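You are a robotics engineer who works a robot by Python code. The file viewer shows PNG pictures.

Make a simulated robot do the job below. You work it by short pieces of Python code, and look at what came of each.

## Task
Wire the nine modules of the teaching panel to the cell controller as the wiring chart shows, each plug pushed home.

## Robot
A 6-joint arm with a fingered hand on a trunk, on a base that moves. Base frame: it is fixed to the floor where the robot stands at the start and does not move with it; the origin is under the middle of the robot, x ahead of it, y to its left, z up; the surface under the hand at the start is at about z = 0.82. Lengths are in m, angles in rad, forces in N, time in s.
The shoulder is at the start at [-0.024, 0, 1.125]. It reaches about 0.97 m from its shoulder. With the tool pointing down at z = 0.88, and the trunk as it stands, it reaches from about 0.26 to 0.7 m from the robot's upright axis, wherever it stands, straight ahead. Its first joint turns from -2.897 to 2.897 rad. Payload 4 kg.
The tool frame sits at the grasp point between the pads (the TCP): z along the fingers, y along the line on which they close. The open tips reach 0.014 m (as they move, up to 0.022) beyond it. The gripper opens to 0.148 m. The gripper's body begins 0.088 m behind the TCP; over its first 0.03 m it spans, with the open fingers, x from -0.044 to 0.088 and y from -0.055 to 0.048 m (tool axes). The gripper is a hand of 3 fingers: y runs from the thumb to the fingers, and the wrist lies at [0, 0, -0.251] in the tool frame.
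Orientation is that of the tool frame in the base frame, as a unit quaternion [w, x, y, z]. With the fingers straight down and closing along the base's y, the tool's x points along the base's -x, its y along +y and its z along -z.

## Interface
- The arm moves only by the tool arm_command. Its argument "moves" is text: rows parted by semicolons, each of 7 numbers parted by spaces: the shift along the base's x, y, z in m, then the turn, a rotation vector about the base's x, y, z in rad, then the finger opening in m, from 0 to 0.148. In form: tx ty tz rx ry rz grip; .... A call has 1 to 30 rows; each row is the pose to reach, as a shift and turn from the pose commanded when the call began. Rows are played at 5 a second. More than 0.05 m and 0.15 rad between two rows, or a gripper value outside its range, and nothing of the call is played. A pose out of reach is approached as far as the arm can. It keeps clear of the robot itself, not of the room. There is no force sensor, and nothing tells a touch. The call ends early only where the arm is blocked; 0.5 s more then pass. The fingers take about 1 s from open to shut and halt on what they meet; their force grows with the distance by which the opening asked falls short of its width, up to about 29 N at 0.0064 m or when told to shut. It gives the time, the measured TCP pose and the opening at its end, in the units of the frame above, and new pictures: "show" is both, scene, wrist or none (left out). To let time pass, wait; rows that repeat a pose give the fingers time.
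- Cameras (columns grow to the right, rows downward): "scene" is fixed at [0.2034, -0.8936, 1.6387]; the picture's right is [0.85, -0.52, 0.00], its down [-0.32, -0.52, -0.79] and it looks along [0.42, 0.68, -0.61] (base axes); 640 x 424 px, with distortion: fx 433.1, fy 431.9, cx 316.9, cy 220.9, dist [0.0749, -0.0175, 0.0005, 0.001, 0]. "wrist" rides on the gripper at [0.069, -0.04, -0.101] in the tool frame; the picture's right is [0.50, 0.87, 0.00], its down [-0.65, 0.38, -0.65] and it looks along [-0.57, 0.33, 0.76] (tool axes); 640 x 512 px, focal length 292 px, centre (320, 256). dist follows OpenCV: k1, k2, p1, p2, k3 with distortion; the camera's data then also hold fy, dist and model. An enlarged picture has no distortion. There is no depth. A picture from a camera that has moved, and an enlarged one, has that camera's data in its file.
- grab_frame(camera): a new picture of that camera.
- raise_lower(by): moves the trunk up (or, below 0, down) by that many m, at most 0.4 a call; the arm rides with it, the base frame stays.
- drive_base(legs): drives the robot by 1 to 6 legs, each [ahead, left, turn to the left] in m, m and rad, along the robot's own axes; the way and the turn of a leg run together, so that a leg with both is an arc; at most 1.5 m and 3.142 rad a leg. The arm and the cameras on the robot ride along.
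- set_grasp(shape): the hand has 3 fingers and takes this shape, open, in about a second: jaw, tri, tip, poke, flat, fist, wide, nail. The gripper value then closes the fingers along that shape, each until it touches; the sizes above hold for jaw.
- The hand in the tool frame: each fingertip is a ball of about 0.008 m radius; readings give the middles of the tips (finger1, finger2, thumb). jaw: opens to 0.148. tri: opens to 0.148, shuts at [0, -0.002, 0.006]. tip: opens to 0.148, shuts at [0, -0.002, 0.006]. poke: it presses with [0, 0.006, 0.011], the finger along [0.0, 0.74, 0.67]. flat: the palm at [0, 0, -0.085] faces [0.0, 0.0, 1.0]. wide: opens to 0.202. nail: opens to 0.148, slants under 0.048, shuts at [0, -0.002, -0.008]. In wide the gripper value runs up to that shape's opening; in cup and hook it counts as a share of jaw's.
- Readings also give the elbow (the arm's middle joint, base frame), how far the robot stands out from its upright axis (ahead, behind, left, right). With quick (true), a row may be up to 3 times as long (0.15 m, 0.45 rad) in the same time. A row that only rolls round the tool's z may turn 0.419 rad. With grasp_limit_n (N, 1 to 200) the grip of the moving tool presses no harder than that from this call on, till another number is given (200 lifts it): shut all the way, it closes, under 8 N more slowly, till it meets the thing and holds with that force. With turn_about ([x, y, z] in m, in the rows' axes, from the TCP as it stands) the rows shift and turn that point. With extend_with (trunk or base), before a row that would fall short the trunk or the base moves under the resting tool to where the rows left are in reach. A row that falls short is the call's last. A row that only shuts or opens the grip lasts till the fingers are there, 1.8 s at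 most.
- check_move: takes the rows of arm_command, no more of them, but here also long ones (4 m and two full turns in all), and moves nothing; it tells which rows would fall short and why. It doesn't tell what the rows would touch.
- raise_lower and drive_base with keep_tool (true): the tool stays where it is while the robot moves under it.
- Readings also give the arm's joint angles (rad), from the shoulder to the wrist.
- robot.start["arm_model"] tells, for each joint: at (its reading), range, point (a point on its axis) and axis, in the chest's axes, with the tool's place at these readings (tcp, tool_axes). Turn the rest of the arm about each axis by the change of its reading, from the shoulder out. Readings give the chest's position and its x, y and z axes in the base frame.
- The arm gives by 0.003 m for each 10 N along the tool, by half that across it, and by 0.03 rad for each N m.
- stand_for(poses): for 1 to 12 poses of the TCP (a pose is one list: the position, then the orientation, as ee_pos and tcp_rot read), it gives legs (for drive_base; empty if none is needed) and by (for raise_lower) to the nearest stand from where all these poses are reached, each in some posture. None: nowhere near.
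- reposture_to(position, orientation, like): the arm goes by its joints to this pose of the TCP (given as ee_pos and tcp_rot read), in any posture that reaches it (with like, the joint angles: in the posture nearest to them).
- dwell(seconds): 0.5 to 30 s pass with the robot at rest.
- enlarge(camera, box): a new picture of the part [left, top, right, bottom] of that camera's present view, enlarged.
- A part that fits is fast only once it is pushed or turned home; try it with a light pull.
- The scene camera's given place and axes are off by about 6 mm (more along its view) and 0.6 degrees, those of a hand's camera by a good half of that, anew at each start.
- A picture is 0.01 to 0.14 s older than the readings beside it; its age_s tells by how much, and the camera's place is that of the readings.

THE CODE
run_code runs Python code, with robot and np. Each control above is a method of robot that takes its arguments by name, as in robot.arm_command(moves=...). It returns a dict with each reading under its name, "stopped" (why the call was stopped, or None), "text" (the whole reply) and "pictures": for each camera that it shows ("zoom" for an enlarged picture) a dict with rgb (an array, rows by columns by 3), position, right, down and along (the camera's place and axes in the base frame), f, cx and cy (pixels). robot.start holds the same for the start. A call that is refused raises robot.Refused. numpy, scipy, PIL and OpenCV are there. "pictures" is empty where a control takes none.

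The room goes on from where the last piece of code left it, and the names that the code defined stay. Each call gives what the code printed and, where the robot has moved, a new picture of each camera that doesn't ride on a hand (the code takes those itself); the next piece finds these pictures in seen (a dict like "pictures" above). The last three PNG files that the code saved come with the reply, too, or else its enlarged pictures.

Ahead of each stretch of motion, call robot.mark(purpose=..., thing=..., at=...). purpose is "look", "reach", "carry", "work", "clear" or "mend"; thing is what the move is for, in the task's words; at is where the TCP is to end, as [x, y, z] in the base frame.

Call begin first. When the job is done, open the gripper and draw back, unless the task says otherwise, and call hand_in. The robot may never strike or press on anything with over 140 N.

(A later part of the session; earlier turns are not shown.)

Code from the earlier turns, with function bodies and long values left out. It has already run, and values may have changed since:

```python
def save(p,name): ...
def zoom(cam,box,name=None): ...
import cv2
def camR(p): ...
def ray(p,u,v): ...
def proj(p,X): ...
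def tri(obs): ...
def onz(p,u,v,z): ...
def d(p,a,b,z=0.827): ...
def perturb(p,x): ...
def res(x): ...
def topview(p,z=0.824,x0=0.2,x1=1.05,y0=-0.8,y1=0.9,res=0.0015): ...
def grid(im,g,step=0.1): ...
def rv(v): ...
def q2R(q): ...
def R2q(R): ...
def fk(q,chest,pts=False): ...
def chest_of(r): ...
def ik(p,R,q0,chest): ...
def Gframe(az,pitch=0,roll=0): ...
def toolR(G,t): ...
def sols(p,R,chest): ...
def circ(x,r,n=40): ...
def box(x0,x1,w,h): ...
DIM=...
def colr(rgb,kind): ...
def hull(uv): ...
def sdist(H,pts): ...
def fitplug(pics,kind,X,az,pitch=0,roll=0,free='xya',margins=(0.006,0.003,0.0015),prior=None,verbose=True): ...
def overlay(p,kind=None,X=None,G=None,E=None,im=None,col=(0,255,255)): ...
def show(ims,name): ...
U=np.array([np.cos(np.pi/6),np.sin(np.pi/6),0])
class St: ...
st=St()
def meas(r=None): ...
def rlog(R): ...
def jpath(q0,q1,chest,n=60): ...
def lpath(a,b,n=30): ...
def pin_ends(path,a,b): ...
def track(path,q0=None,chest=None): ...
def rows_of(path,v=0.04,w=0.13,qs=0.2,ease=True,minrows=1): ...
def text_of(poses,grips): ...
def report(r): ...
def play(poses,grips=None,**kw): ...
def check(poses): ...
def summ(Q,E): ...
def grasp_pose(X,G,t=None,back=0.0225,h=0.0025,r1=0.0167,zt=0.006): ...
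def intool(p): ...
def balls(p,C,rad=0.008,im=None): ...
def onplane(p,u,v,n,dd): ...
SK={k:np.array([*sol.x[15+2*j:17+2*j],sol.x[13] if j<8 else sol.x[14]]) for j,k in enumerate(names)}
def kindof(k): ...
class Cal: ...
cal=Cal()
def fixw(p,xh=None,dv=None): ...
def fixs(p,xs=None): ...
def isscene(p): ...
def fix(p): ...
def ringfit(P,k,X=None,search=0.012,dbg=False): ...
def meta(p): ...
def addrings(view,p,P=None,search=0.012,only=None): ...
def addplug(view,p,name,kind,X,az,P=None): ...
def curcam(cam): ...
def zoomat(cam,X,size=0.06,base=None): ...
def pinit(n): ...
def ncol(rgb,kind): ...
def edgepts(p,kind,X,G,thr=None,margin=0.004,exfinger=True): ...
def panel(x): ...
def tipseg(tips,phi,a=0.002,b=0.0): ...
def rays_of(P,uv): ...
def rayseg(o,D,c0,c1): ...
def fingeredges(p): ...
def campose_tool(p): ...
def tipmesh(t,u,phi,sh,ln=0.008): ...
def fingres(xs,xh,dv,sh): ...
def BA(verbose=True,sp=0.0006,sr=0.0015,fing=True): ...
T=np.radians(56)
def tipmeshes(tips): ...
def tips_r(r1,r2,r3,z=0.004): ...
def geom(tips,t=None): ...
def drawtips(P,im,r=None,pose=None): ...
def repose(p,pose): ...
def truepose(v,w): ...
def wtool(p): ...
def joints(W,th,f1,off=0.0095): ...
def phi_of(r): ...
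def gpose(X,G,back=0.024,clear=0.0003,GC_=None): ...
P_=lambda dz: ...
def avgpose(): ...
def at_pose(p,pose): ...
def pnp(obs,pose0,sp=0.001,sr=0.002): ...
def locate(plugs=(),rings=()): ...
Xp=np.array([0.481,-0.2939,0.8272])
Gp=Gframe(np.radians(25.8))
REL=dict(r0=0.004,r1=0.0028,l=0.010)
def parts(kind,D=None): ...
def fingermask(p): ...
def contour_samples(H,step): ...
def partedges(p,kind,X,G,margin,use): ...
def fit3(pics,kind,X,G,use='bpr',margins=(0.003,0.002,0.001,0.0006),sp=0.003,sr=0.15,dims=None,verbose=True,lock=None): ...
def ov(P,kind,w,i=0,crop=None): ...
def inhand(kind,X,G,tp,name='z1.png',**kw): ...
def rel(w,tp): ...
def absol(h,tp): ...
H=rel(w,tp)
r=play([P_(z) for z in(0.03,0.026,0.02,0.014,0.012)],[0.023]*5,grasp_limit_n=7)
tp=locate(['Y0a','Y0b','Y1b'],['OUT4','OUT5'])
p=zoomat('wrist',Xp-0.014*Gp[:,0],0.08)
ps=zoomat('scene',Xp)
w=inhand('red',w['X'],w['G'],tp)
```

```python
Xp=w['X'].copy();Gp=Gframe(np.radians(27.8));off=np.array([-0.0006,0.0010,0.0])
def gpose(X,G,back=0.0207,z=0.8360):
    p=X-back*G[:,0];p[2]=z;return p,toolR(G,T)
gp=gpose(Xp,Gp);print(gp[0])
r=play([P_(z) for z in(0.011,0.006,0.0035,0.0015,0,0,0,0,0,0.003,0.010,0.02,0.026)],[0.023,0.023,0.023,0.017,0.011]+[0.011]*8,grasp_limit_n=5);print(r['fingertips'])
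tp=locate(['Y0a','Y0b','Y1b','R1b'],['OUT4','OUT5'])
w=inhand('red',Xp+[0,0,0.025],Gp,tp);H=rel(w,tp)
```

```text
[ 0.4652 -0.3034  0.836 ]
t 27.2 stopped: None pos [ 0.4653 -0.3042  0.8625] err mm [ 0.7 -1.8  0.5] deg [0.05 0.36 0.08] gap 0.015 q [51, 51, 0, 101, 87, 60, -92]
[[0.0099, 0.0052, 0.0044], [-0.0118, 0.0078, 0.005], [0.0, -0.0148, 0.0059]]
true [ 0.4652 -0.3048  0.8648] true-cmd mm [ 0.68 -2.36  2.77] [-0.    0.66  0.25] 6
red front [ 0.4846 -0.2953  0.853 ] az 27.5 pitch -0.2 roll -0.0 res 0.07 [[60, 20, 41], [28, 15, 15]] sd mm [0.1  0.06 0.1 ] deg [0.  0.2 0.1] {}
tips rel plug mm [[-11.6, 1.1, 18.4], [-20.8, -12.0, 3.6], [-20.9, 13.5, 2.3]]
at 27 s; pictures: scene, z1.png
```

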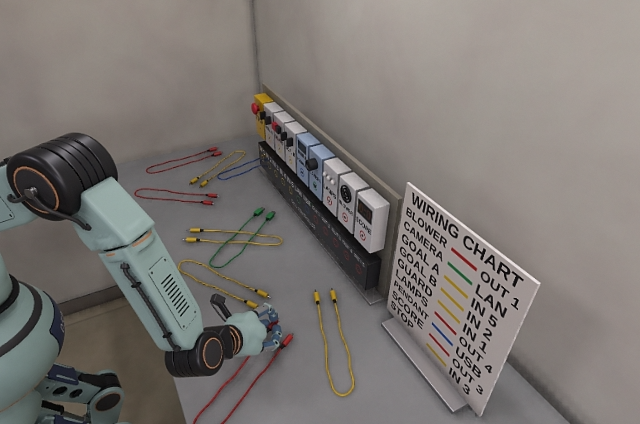

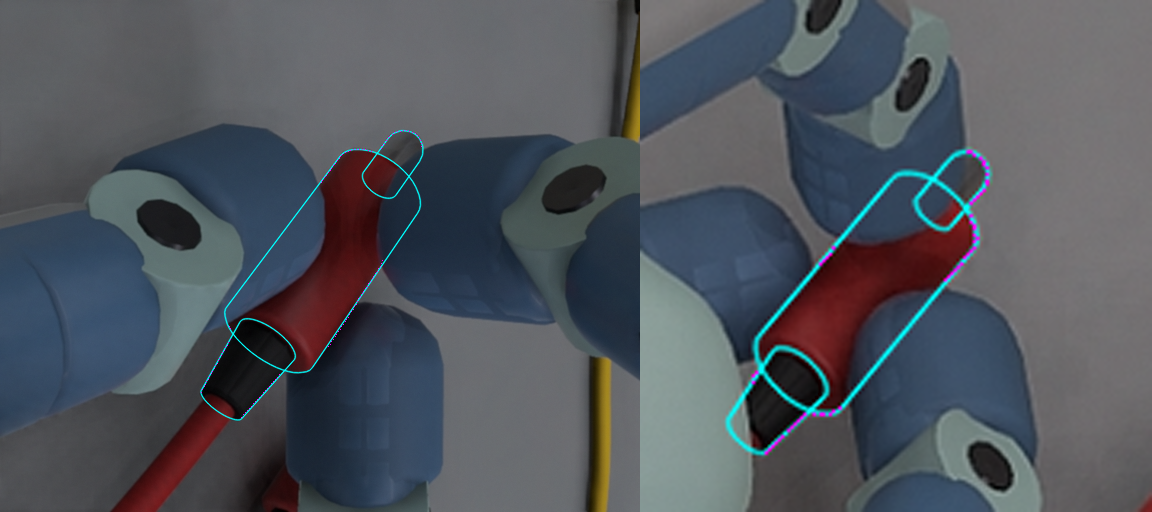

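```python
def sockG(roll=0): return Gframe(cal.az,0,roll)
def tool_for(H,X,G):
    R=G@H[1].T;return X-R@H[0],R
def ins_pose(H,kind,k,d,roll=0):
    G=sockG(roll);return tool_for(H,SK[k]-(DIM[kind]['pl']+d)*G[:,0],G)
def bez(P,n=40):
    P=np.array(P);out=[]
    for s in np.linspace(0,1,n):
        Q=P.copy()
        while len(Q)>1: Q=Q[:-1]*(1-s)+Q[1:]*s
        out.append(Q[0])
    return np.array(out)
def bpath(a,b,mids,n=40,s0=0.0,s1=0.9):
    P=bez([a[0]]+list(mids)+[b[0]],n);w_=rlog(b[1]@a[1].T);s=np.clip((np.linspace(0,1,n)-s0)/(s1-s0),0,1);s=0.5*s+0.5*(3*s*s-2*s**3)
    return [(p,rv(w_*x)@a[1]) for p,x in zip(P,s)]
tg=ins_pose(H,'red','OUT3',0.010);print(tg[0],SK['OUT3'])
path=bpath((st.p,st.R),tg,[st.p+[0.03,0.02,0.04],tg[0]-0.08*sockG()[:,0]])
rows,Q,E=rows_of(path,v=0.035);summ(Q,E);print(len(rows),np.round(np.degrees(Q[::6])));print(check(rows))
```

```text
[ 0.6834 -0.1764  0.9075] [ 0.7241 -0.18    0.8958]
q start [51, 51, 0, 101, 87, 60, -92] end [18, 45, 0, 97, 151, 28, -99] min|q6| 28 limit margin 12 ikerr 0.0000
9 [[  51.   51.    0.  101.   87.   60.  -92.]
 [  49.   48.    0.  104.   93.   57.  -92.]
 [  43.   44.    0.  109.  104.   53.  -93.]
 [  37.   42.    0.  111.  117.   48.  -95.]
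 [  29.   41.    0.  111.  131.   42.  -97.]
 [  23.   41.    0.  108.  144.   36. -100.]
 [  19.   43.    0.  101.  152.   30. -101.]]
every row is in reach
fingertips at the last pose, as now bent (base frame): [[0.693, -0.178, 0.915], [0.683, -0.19, 0.899], [0.685, -0.165, 0.898]]
at 27 s; pictures: scene
```

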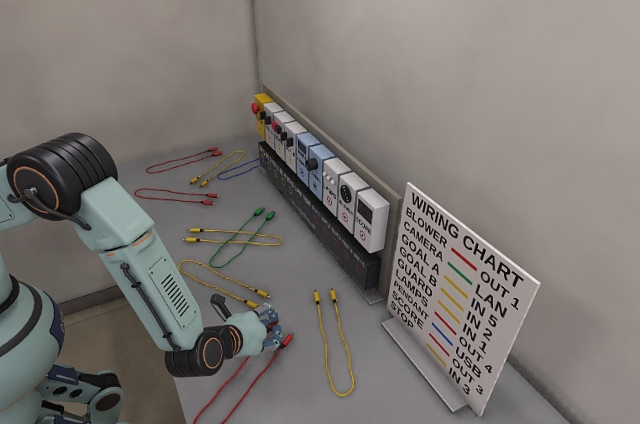

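```python
robot.mark(purpose='carry',thing='red lead, first plug to OUT 3',at=[float(x) for x in tg[0]])
rows,Q,E=rows_of(path,v=0.028)
r=play(rows);print(r['fingertips'])
w3=curcam('wrist');save(w3,'z2.png')
tp=locate([],['OUT5','OUT4','OUT3','OUT2','SCORE','BLOWER'])
w=inhand('red',*absol(H,tp),tp);print('tip rel socket mm',sockG().T@(w['X']+DIM['red']['pl']*w['G'][:,0]-SK['OUT3'])*1000)
```

```text
t 29.8 stopped: None pos [ 0.6837 -0.1774  0.9066] err mm [ 0.3 -1.  -0.9] deg [0.07 0.12 0.08] gap 0.013 q [18, 45, 0, 97, 150, 28, -99]
[[0.0086, 0.006, 0.0034], [-0.0128, 0.0068, 0.0061], [0.0, -0.0148, 0.0059]]
true [ 0.6843 -0.1766  0.9078] true-cmd mm [ 0.85 -0.21  0.28] [0.08 0.02 0.18] 5
red front [ 0.7068 -0.1794  0.896 ] az -4.7 pitch 2.7 roll 0.1 res 0.06 [[51, 20, 42], [14, 23, 18]] sd mm [0.09 0.07 0.09] deg [0.  0.2 0.2] {}
tips rel plug mm [[-13.0, 0.2, 19.1], [-21.6, -11.3, 2.9], [-22.1, 13.8, 3.4]]
tip rel socket mm [-8.0154 -0.7504  0.5824]
at 30 s; pictures: scene, z2.png, z1.png
```

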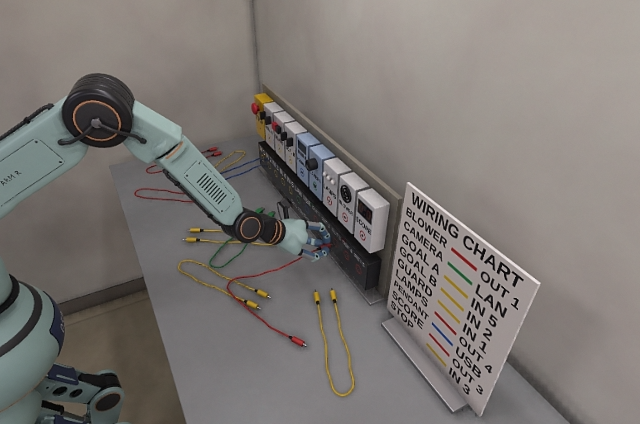

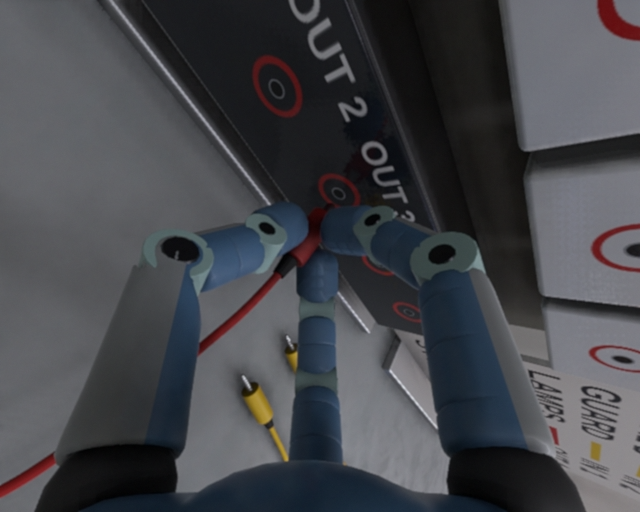

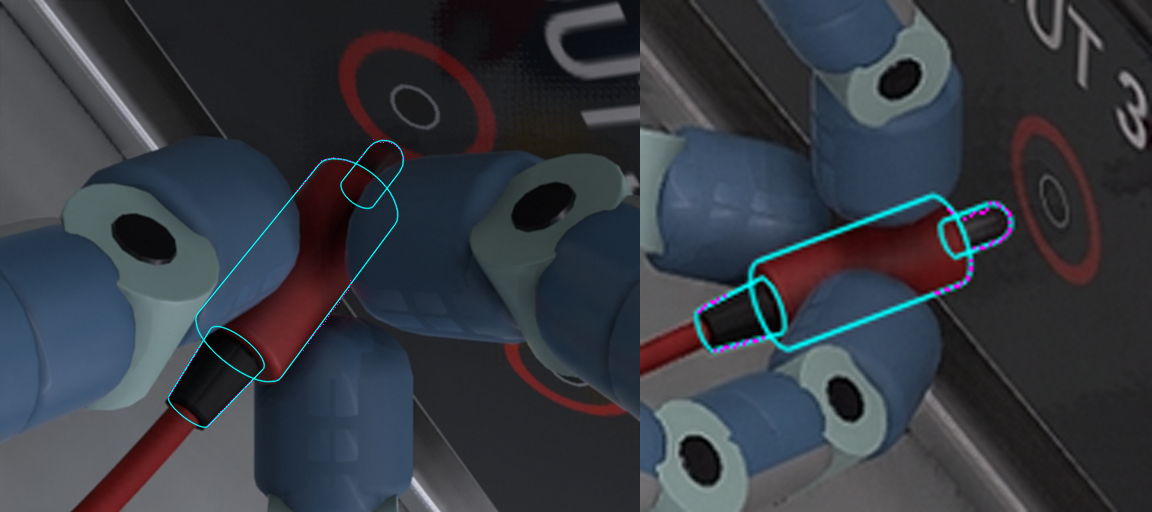

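```python
def addview(v,rings):
    pose=avgpose();got=[]
    for k in rings:
        p=repose(zoomat('wrist',SK[k],0.05),pose);got+=addrings(v,p,search=0.006,only=[k])
    return got
print(addview('w3',['OUT5','OUT4','OUT3','OUT2','SCORE','BLOWER','LAMPS']))
BA(sp=0.0007,sr=0.0015)
def near(k,n=6): return sorted([j for j in SK if j!='STOP'],key=lambda j:np.linalg.norm(SK[j]-SK[k]))[:n]
def measure(kind,k,name='z1.png',rings=None,guess=None,**kw):
    global H,tp,w
    tp=locate([],rings or near(k,8))
    w=inhand(kind,*(guess or absol(H,tp)),tp,name,**kw);H=rel(w,tp);G=sockG()
    e=G.T@(w['X']+DIM[kind]['pl']*w['G'][:,0]-SK[k])*1000;a_=np.degrees(rlog(G.T@w['G']))
    print('TIP rel socket mm',np.round(e,2),'front gap %.2f'%(-(G.T@(w['X']-SK[k]))[0]*1000),'roll,pitch(down+),yaw',np.round(a_,1));return e
def cmd_for(target):
    R=target[1]@tp[1].T@st.R0;return target[0]+(st.p0-tp[0]),R
def anchor(): st.p0,st.R0=st.p.copy(),st.R.copy()
measure('red','OUT3');anchor()
r=play([cmd_for(ins_pose(H,'red','OUT3',d_)) for d_ in(0.005,0.002)])
measure('red','OUT3');anchor()
```

```text
['OUT5', 'OUT3', 'OUT2', 'SCORE']
xs [ 0.0092  0.0066  0.002  -0.0091 -0.0062 -0.0101] 
xh [ 0.0019 -0.0016  0.0012  0.0063 -0.0009  0.    ] sd [0.0002 0.0003 0.0004 0.0012 0.0013 0.0012] 
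pan [-0.0741  0.7379  0.0155  1.0056  0.078   0.8957  0.056   0.0001  0.0001  0.8272] 
sd  [0.0015 0.0009 0.0008 0.0005 0.0002 0.0006 0.0001 0.0002 0.0002 0.0007] 
sh [-0.0003 -0.0019  0.01    0.0099  0.0083 -0.1875  0.779 ] [0.0007 0.0002 0.0002 0.0001 0.0009 0.0421 0.0519]
{'w0': [0.4, -0.5, 0.3, -2.3, -0.3, -1.1], 'w1': [-0.1, -0.2, 0.1, -0.1, -0.4, -0.1], 'w2': [-0.9, 0.6, -1.3, -0.6, 0.7, 0.7], 'w3': [0.4, -0.0, 0.5, -0.5, -0.2, 0.3]}
rms mm 0.13751326011116446 worst [('s', 'R2b', [-0.67, -0.32]), ('s', 'R2a', [-0.55, -0.22]), ('w0', 'R1a', [-0.29, 0.14]), ('w0', 'Y1b', [-0.3, 0.02]), ('w0', 'R2b', [-0.25, 0.04])]
true [ 0.6837 -0.1765  0.9076] true-cmd mm [ 0.26 -0.16  0.11] [0.07 0.01 0.16] 5
red front [ 0.7061 -0.1793  0.8958] az -4.7 pitch 2.7 roll 0.1 res 0.07 [[53, 21, 42], [15, 23, 18]] sd mm [0.1  0.07 0.1 ] deg [0.  0.2 0.2] {}
tips rel plug mm [[-13.0, 0.2, 19.1], [-21.6, -11.3, 2.9], [-22.0, 13.8, 3.4]]
TIP rel socket mm [-8.   -0.77  0.61] front gap 17.29 roll,pitch(down+),yaw [ 0.1 -2.7 -0.5]
t 30.7 stopped: None pos [ 0.6893 -0.1763  0.9079] err mm [-0.7  0.  -0.4] deg [ 0.01 -0.14 -0.3 ] gap 0.013 q [18, 45, 0, 94, 146, 23, -94]
true [ 0.6906 -0.1773  0.9084] true-cmd mm [ 0.62 -0.97  0.1 ] [-0.09 -0.04 -0.25] 5
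red front [ 0.7126 -0.1801  0.8958] az -4.8 pitch 0.6 roll -0.2 res 0.06 [[52, 19, 42], [16, 22, 17]] sd mm [0.1  0.07 0.09] deg [0.  0.2 0.2] {}
tips rel plug mm [[-12.8, 0.2, 19.0], [-21.6, -11.3, 2.9], [-22.1, 13.8, 3.5]]
TIP rel socket mm [-1.53 -1.07  0.3 ] front gap 10.82 roll,pitch(down+),yaw [-0.2 -0.6 -0.5]
at 31 s; pictures: scene, z1.png
```

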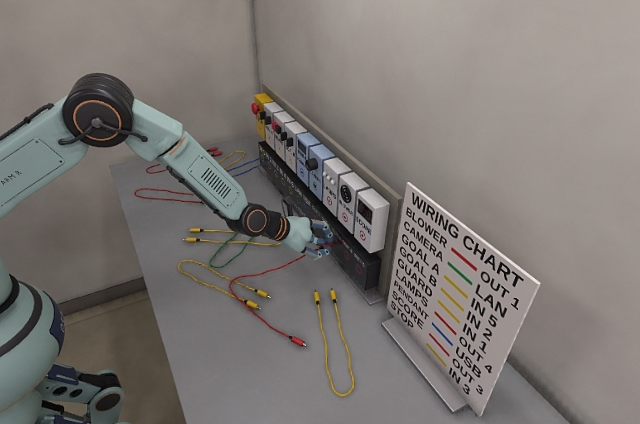

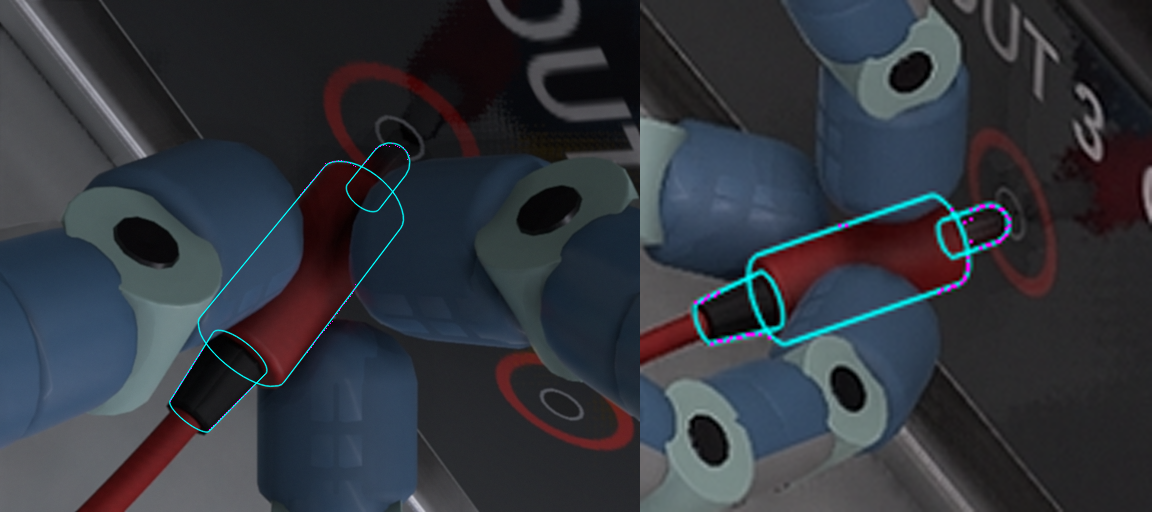

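```python
robot.mark(purpose='work',thing='red lead, first plug into OUT 3',at=[float(x) for x in ins_pose(H,'red','OUT3',-0.0093)[0]])
r=play([cmd_for(ins_pose(H,'red','OUT3',d_)) for d_ in(0.001,-0.002,-0.005)])
H0=H;measure('red','OUT3')
```

```text
t 31.6 stopped: None pos [ 0.6948 -0.1766  0.9087] err mm [-1.9 -0.5  0.3] deg [ 0.11  0.08 -0.02] gap 0.0138 q [18, 45, 0, 93, 140, 21, -89]
true [ 0.6954 -0.1766  0.9086] true-cmd mm [-1.29 -0.52  0.2 ] [0.14 0.12 0.04] 5
red front [ 0.716  -0.1792  0.8958] az -5.2 pitch -0.4 roll 0.2 res 0.07 [[50, 17, 43], [17, 23, 17]] sd mm [0.14 0.07 0.1 ] deg [0.  0.2 0.2] {}
tips rel plug mm [[-10.9, 1.9, 20.0], [-20.9, -11.8, 2.9], [-21.2, 13.7, 3.3]]
TIP rel socket mm [ 1.85 -0.03  0.03] front gap 7.45 roll,pitch(down+),yaw [ 0.2  0.4 -1. ]
at 32 s; pictures: scene, z1.png
```

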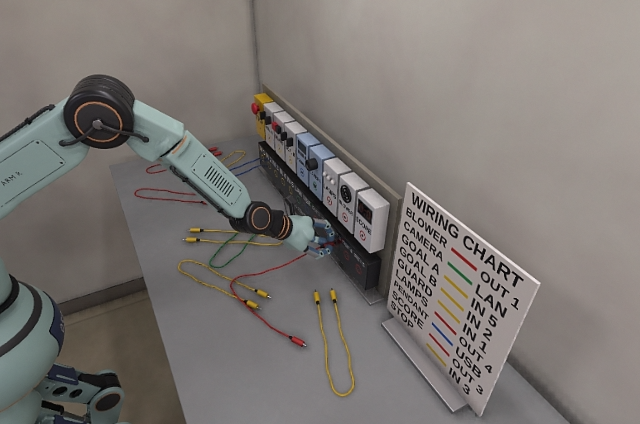

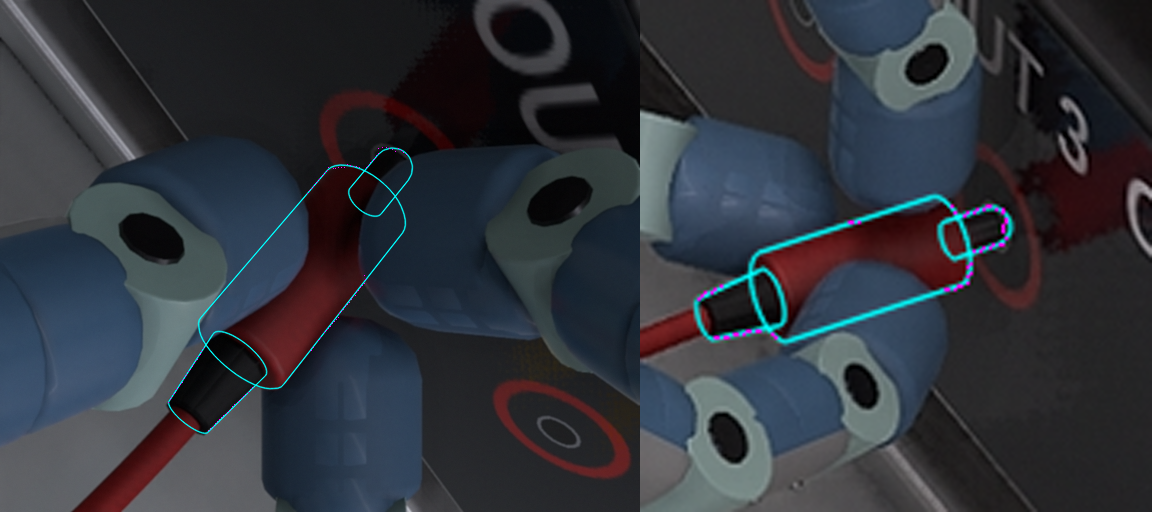

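```python
gx=sockG()[:,0]
def nudge(ds,g=None,**kw):
    p0,R0_=st.p.copy(),st.R.copy();G=sockG()
    return play([(p0+G@(np.array(d_,float)*0.001 if not np.isscalar(d_) else np.array([d_*0.001,0,0])),R0_) for d_ in ds],g,**kw)
r=nudge([1.5,3]);measure('red','OUT3')
```

```text
t 32.5 stopped: None pos [ 0.7002 -0.1759  0.9076] err mm [ 0.5  0.4 -0.8] deg [0.06 0.1  0.08] gap 0.0109 q [18, 46, 0, 92, 140, 21, -88]
true [ 0.6998 -0.1772  0.9092] true-cmd mm [ 0.09 -0.9   0.83] [0.16 0.03 0.04] 5
red front [ 0.7185 -0.1825  0.8947] az -14.5 pitch 31.3 roll 2.8 res 0.19 [[7, 0, 0], [15, 24, 0]] sd mm [0.24 0.46 0.49] deg [0.  1.9 0. ] {}
tips rel plug mm [[-0.2, 3.6, 22.0], [-10.4, -5.6, 17.9], [-13.9, 9.3, 17.8]]
TIP rel socket mm [ 3.09 -4.35  3.87] front gap 4.73 roll,pitch(down+),yaw [ -0.1 -31.5  -9.3]
at 32 s; pictures: scene, z1.png
```

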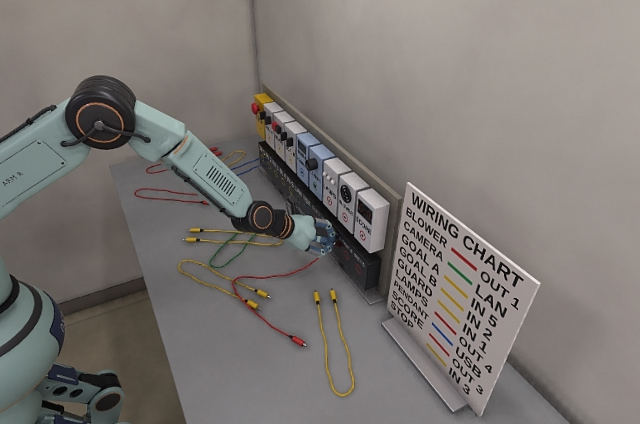

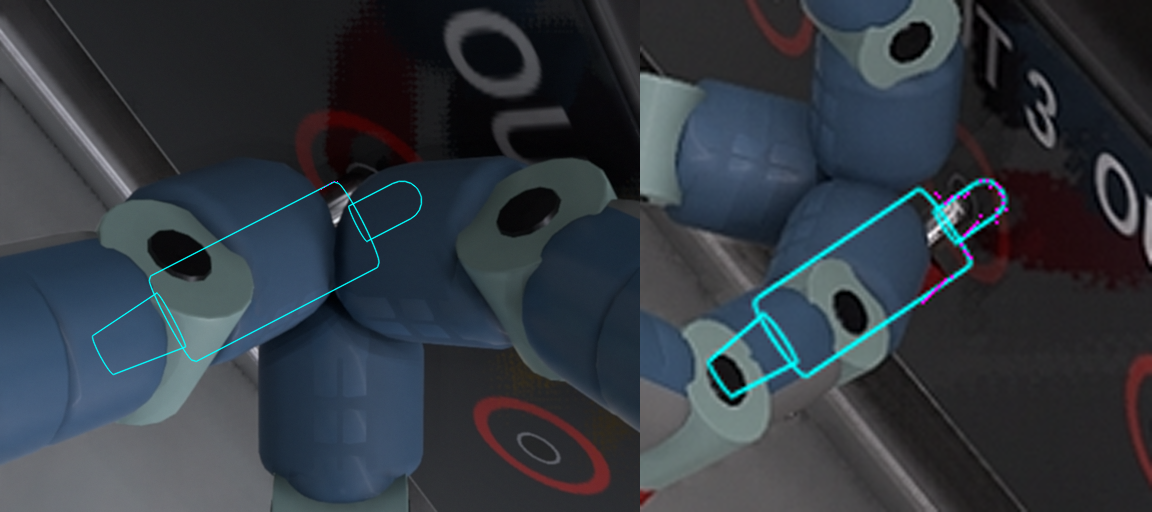

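```python
robot.mark(purpose='mend',thing='red lead, first plug',at=[0.64,-0.175,0.90])
r=nudge([[-4,0,1],[-15,0,2],[-35,0,0],[-52,0,-5],[-60,0,-8]],[0.015]*5);print(r['fingertips'])
w4=curcam('wrist');save(w4,'z1.png');ps=zoomat('scene',[0.67,-0.18,0.83],0.2);save(ps,'z2.png')
```

```text
t 33.9 stopped: None pos [ 0.6415 -0.1709  0.8999] err mm [ 1.6  1.  -0.5] deg [ 0.13 -0.02 -0.  ] gap 0.0151 q [19, 41, 0, 105, 148, 29, -99]
[[0.0134, 0.0065, 0.0057], [-0.0135, 0.0085, 0.0063], [-0.0002, -0.0145, 0.0059]]
at 34 s; pictures: scene, z1.png, z2.png
```

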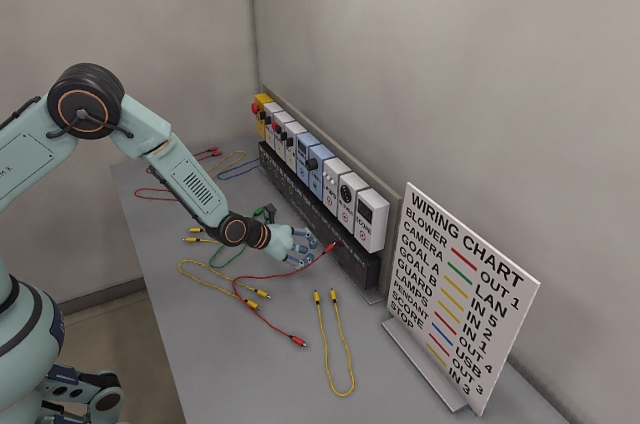

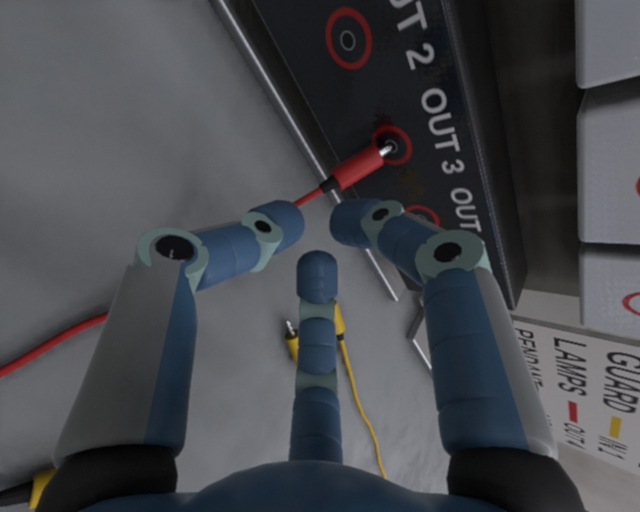

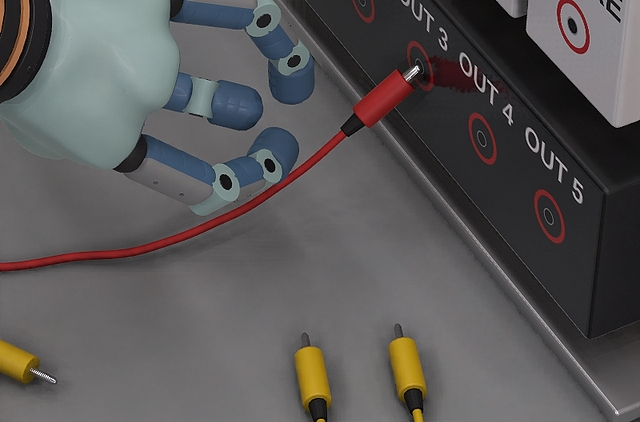

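```python
tp=locate([],['OUT4','OUT3','OUT2','OUT1','BLOWER'])
G_=Gframe(np.radians(-8),np.radians(28));X_=SK['OUT3']-0.008*G_[:,0]
p=zoomat('wrist',X_-0.012*G_[:,0],0.065);ps=zoomat('scene',X_)
w=fitplug([at_pose(p,tp),fix(ps)],'red',X_,np.radians(-8),np.radians(28),free='xyzap',margins=(0.008,0.005,0.003,0.001))
w=inhand('red',w['X'],w['G'],tp,margins=(0.0015,0.001,0.0006));print('tip',sockG().T@(w['X']+0.0093*w['G'][:,0]-SK['OUT3'])*1000)
show([overlay(p),cv2.resize(overlay(ps)[130:290,220:420],(640,512),interpolation=cv2.INTER_CUBIC)],'z2.png')
```

```text
true [ 0.6409 -0.1719  0.9009] true-cmd mm [ 1.04 -0.03  0.49] [ 0.13 -0.06  0.03] 3
red front [ 0.7206 -0.1796  0.8934] az -7.0 pitch 34.5 roll 0.0 med res mm 0.13 [284, 200] {}
red front [ 0.7182 -0.1792  0.8923] az -6.4 pitch 35.6 roll -0.4 res 0.20 [[133, 36, 12], [83, 27, 18]] sd mm [0.23 0.08 0.14] deg [0.  0.4 0.2] {}
tips rel plug mm [[-42.4, 0.2, 51.0], [-62.8, -15.5, 43.2], [-64.1, 11.0, 45.0]]
tip [ 2.3098 -0.0029  2.0945]
at 34 s; pictures: z1.png, z2.png
```

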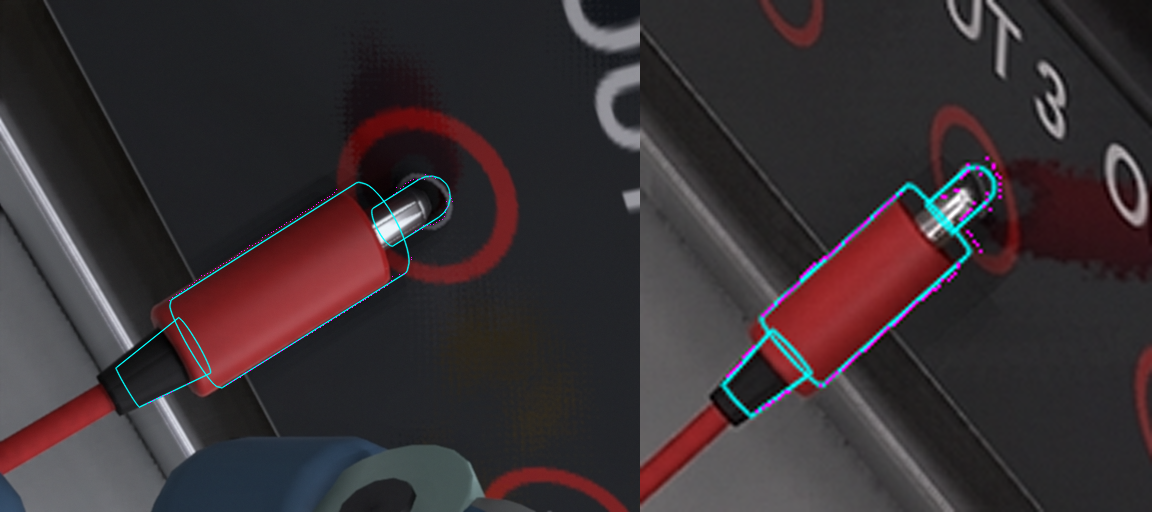

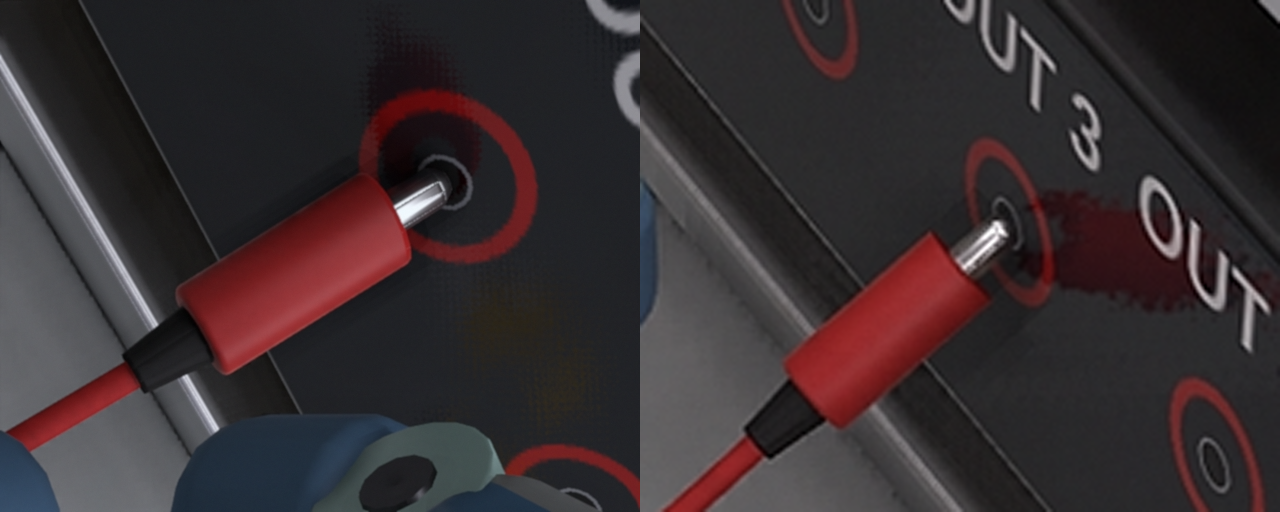

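```python
w=inhand('red',w['X']-0.0035*w['G'][:,0],w['G'],tp,margins=(0.0012,0.0008,0.0005),use='br');print('tip',sockG().T@(w['X']+0.0093*w['G'][:,0]-SK['OUT3'])*1000)
Xa=w['X'].copy();anchor()
for tt,ro in((42,0),(42,-12),(42,12),(38,0)):
    Ga=Gframe(w['a'],w['p'],np.radians(ro));R_=toolR(Ga,np.radians(tt));pinch=Xa-0.021*Ga[:,0]-0.001*Ga[:,2]
    p_=pinch-R_@(-U*0.5*0.015+[0,0,0.005]);q_,e_=ik(p_,R_,st.r['joint angles'],chest_of(st.r));print(tt,ro,p_,np.round(np.degrees(q_)),fk(q_,chest_of(st.r),True)[5])
```

```text
red front [ 0.716  -0.1791  0.8908] az -7.3 pitch 36.0 roll 0.2 res 0.11 [[159, 0, 41], [97, 0, 26]] sd mm [0.11 0.08 0.15] deg [0.  0.3 0.2] {}
tips rel plug mm [[-39.4, -0.1, 51.2], [-59.7, -16.2, 43.6], [-61.4, 10.3, 45.3]]
tip [ 0.0878 -0.1577  0.6445]
42 0 [ 0.6965 -0.1766  0.8861] [  16.   57.    0.   97.  169.   60. -114.] [ 0.4532 -0.1456  0.9384]
42 -12 [ 0.6968 -0.175   0.8859] [  12.   57.    0.   97.  185.   61. -130.] [ 0.4608 -0.1059  0.9349]
42 12 [ 0.6963 -0.1782  0.8859] [ 21.  59.   0.  94. 154.  61. -99.] [ 0.4506 -0.1859  0.9349]
38 0 [ 0.697  -0.1767  0.8863] [  16.   55.    0.   97.  169.   54. -114.] [ 0.458  -0.1462  0.9556]
at 34 s; pictures: z1.png
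```

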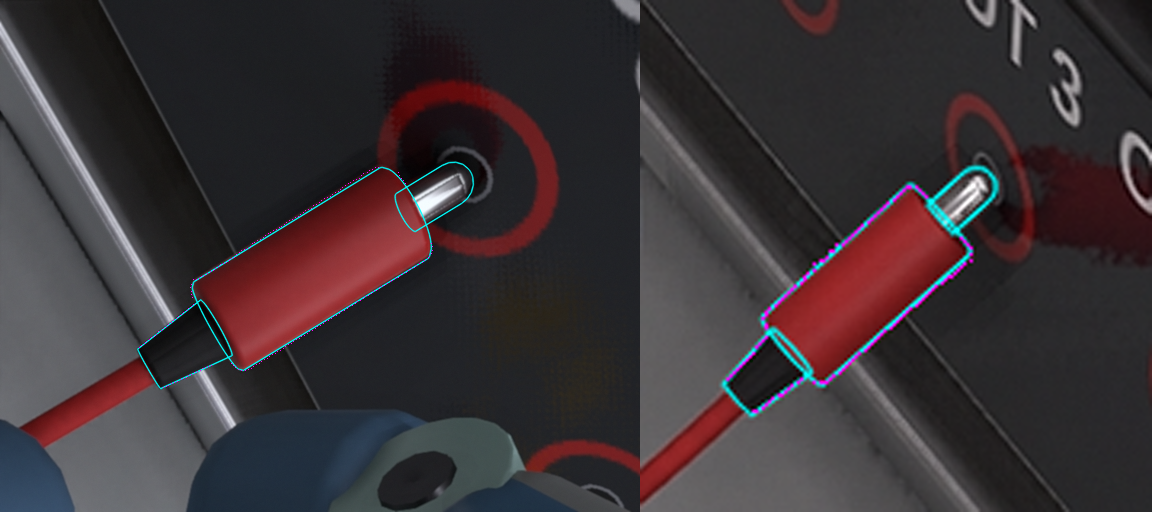

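```python
Ga=Gframe(w['a'],w['p'],np.radians(12));R_=toolR(Ga,np.radians(42));pinch=Xa-0.021*Ga[:,0]-0.001*Ga[:,2]
ga=(pinch-R_@(-U*0.5*0.015+[0,0,0.005]),R_);gc=cmd_for(ga)
robot.mark(purpose='mend',thing='red lead, first plug',at=[float(x) for x in ga[0]])
path=bpath((st.p,st.R),(gc[0]+0.002*Ga[:,2],gc[1]),[gc[0]-0.02*Ga[:,0]+0.028*Ga[:,2],gc[0]+0.02*Ga[:,2]-0.004*Ga[:,0]],s1=0.7)
rows,Q,E=rows_of(path,v=0.010,w=0.08);summ(Q,E);print(len(rows),check(rows))
r=play(rows,[0.024]*len(rows))
tp=locate([],['OUT4','OUT3','OUT2','OUT1','BLOWER','SCORE','LAMPS'])
w=inhand('red',Xa,Ga,tp,margins=(0.002,0.001,0.0006),use='br');anchor()
```

```text
q start [19, 41, 0, 105, 148, 29, -99] end [21, 58, 0, 95, 154, 62, -99] min|q6| 29 limit margin 10 ikerr 0.0000
10 every row is in reach
fingertips at the last pose, as now bent (base frame): [[0.703, -0.181, 0.9], [0.699, -0.191, 0.876], [0.699, -0.165, 0.881]]
t 36.1 stopped: None pos [ 0.6951 -0.1783  0.8869] err mm [ 1.   0.2 -0.1] deg [ 0.   -0.11 -0.16] gap 0.0246 q [21, 58, 0, 95, 155, 62, -99]
true [ 0.6954 -0.179   0.8883] true-cmd mm [ 1.31 -0.51  1.23] [ 0.   -0.11 -0.15] 3
red front [ 0.7162 -0.1794  0.8906] az -7.6 pitch 34.9 roll 12.2 res 0.08 [[151, 0, 33], [59, 0, 26]] sd mm [0.12 0.09 0.14] deg [0.  0.3 0.2] {}
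tips rel plug mm [[0.1, 0.4, 18.9], [-20.7, -17.2, -0.2], [-21.4, 17.1, -1.5]]
at 36 s; pictures: scene, z1.png
```

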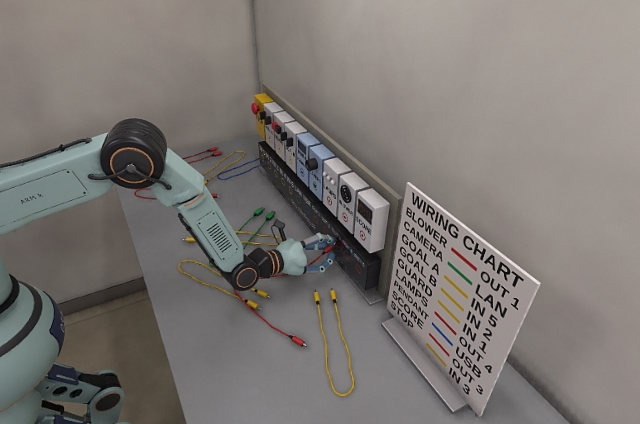

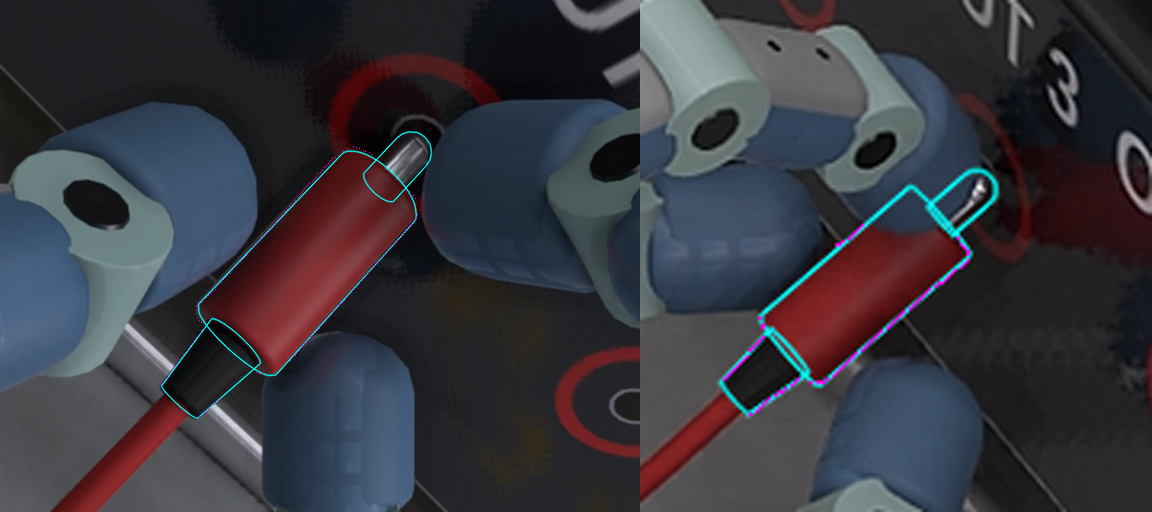

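```python
p0,R0_=st.p.copy(),st.R.copy()
r=play([(p0-Ga[:,2]*d_,R0_) for d_ in(0.0012,0.0023,0.0023,0.0023,0.0023)],[0.018,0.011,0.011,0.011,0.011],grasp_limit_n=5);print(r['fingertips'])
tp=locate([],['OUT4','OUT3','OUT2','OUT1','BLOWER','SCORE','LAMPS'])
w=inhand('red',w['X'],w['G'],tp,margins=(0.003,0.002,0.001,0.0006),use='br');H=rel(w,tp);anchor();print('tip',sockG().T@(w['X']+0.0093*w['G'][:,0]-SK['OUT3'])*1000)
```

```text
t 37.6 stopped: None pos [ 0.6944 -0.1787  0.8854] err mm [-1.1 -0.5  0.2] deg [ 0.   -0.11 -0.16] gap 0.0149 q [21, 58, 0, 95, 155, 62, -99]
[[0.0105, 0.0062, 0.0036], [-0.0099, 0.0053, 0.004], [-0.0003, -0.0132, 0.005]]
true [ 0.6957 -0.1791  0.8854] true-cmd mm [ 0.25 -0.96  0.18] [-0.05 -0.08 -0.18] 3
red front [ 0.7144 -0.18    0.8861] az -3.9 pitch 31.4 roll 10.2 res 0.07 [[33, 0, 45], [18, 0, 27]] sd mm [0.12 0.12 0.2 ] deg [0.  0.4 0.2] {}
tips rel plug mm [[-5.4, 0.7, 15.5], [-17.7, -8.3, 2.0], [-16.9, 12.5, 0.6]]
tip [-1.065  -0.6696 -4.7263]
at 38 s; pictures: scene, z1.png
```

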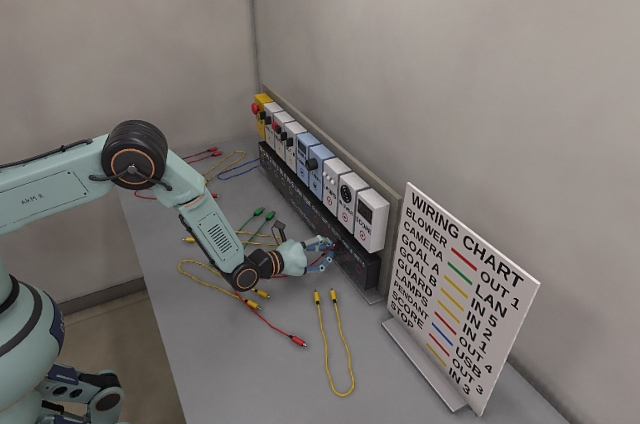

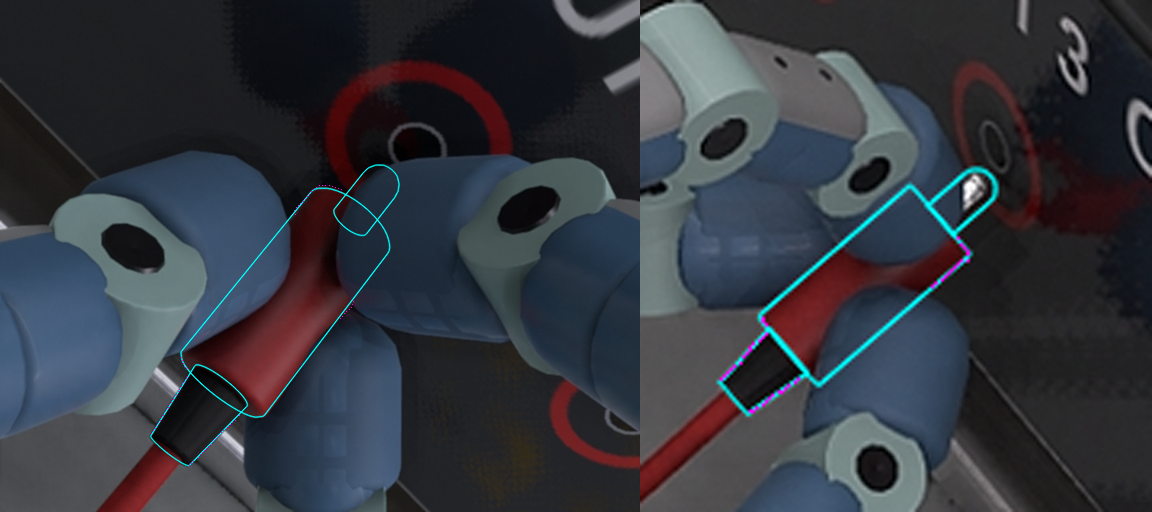

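```python
p=zoomat('wrist',w['X']-0.012*w['G'][:,0],0.065);ps=zoomat('scene',w['X'])
i1=[drawtips(at_pose(p,tp),overlay(p),pose=tp),cv2.resize(drawtips(fix(ps),overlay(ps),pose=tp)[130:290,220:420],(640,512),interpolation=cv2.INTER_CUBIC)]
r=robot.dwell(seconds=0.5);st.r=r;report(r);print(r['fingertips'])
p=zoomat('wrist',w['X']-0.012*w['G'][:,0],0.065);ps=zoomat('scene',w['X'])
show(i1,'z1.png');show([drawtips(at_pose(p,tp),overlay(p),pose=tp),cv2.resize(drawtips(fix(ps),overlay(ps),pose=tp)[130:290,220:420],(640,512),interpolation=cv2.INTER_CUBIC)],'z2.png')
```

```text
t 38.1 stopped: None pos [ 0.6944 -0.1787  0.8854] err mm [-1.1 -0.5  0.2] deg [ 0.   -0.11 -0.16] gap 0.0122 q [21, 58, 0, 95, 155, 62, -99]
[[0.0089, 0.006, 0.0047], [-0.0097, 0.0058, 0.0047], [-0.0003, -0.0132, 0.005]]
at 38 s; pictures: scene, z1.png, z2.png
```

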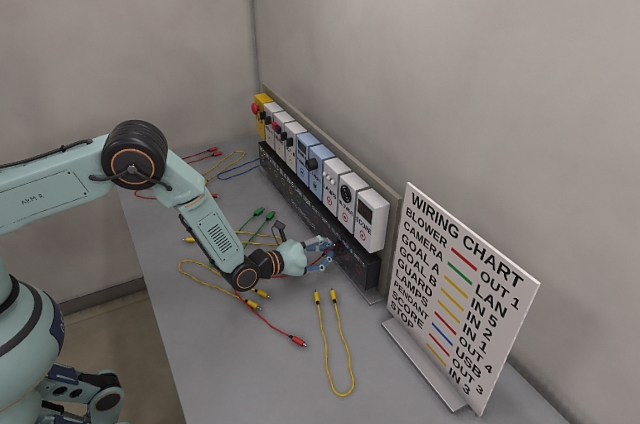

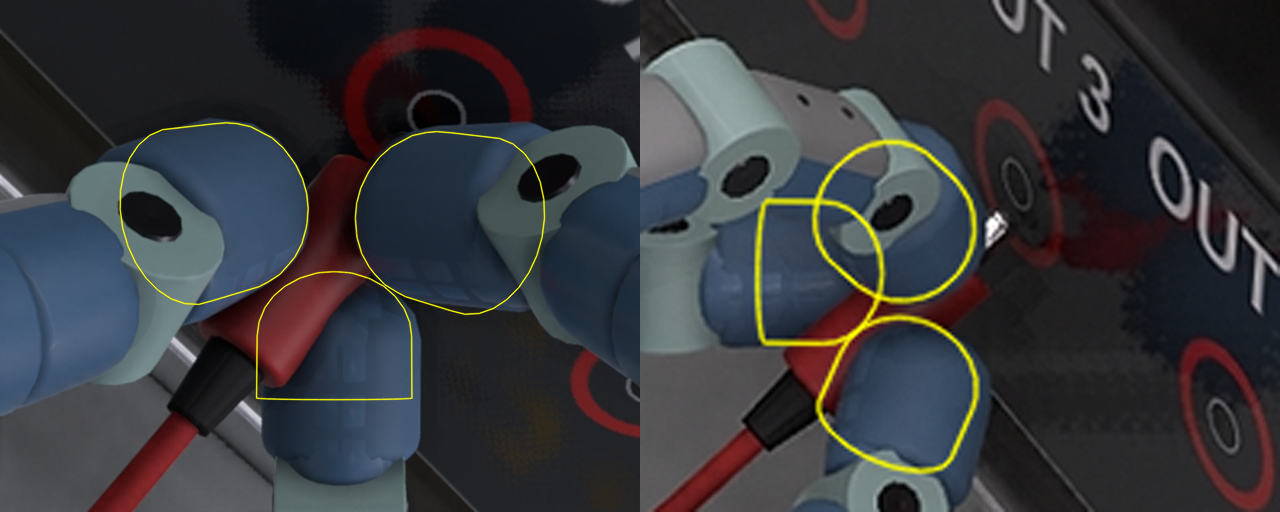

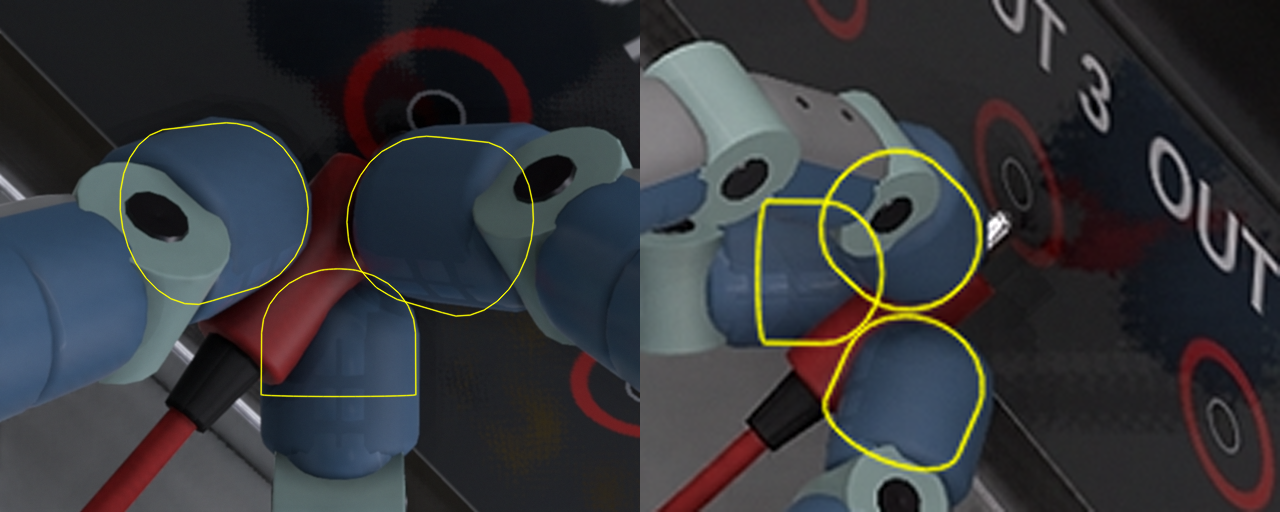

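```python
w=inhand('red',w['X'],w['G'],tp,margins=(0.002,0.001,0.0006),use='br');H=rel(w,tp);anchor()
RO=np.radians(10)
def plugpath(H,P0,P1,mids,n=30,s0=0,s1=0.9):
    return [tool_for(H,X,G) for X,G in bpath(P0,P1,mids,n,s0,s1)]
G1=sockG(RO);X1=SK['OUT3']-(0.0093+0.003)*G1[:,0]
path=[cmd_for(x) for x in plugpath(H,(w['X'],w['G']),(X1,G1),[w['X']-0.008*gx,X1-0.006*gx])]
rows,Q,E=rows_of(path,v=0.008,w=0.11);summ(Q,E);print(len(rows))
robot.mark(purpose='carry',thing='red lead, first plug to OUT 3',at=[float(x) for x in path[-1][0]])
r=play(rows);print(r['fingertips']);measure('red','OUT3');anchor()
```

```text
red front [ 0.7149 -0.18    0.8859] az -4.3 pitch 31.8 roll 10.4 res 0.07 [[31, 0, 47], [17, 0, 27]] sd mm [0.2  0.1  0.17] deg [0.  0.3 0.2] {}
tips rel plug mm [[-5.8, 0.1, 14.1], [-17.3, -8.7, 2.4], [-17.3, 12.4, 1.1]]
q start [21, 58, 0, 95, 154, 62, -99] end [19, 46, 0, 88, 109, 19, -50] min|q6| 19 limit margin 10 ikerr 0.0000
8
t 40.0 stopped: None pos [ 0.6943 -0.178   0.9042] err mm [-0.  -0.7 -0.9] deg [-0.08  0.01  0.2 ] gap 0.0132 q [19, 46, 0, 88, 108, 19, -50]
[[0.0089, 0.0057, 0.0034], [-0.0097, 0.0058, 0.0047], [-0.0003, -0.0132, 0.005]]
true [ 0.6946 -0.1784  0.9065] true-cmd mm [ 0.26 -1.11  1.37] [-0.07  0.06  0.17] 3
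red front [ 0.7109 -0.179   0.8975] az -3.9 pitch 2.7 roll 10.1 res 0.06 [[30, 4, 47], [13, 6, 22]] sd mm [0.1  0.08 0.15] deg [0.  0.3 0.2] {}
tips rel plug mm [[-5.9, 0.3, 14.6], [-17.0, -8.7, 2.5], [-16.9, 12.4, 1.3]]
TIP rel socket mm [-3.26  0.06  2.28] front gap 12.55 roll,pitch(down+),yaw [10.1 -2.6  0.6]
at 40 s; pictures: scene, z1.png
```

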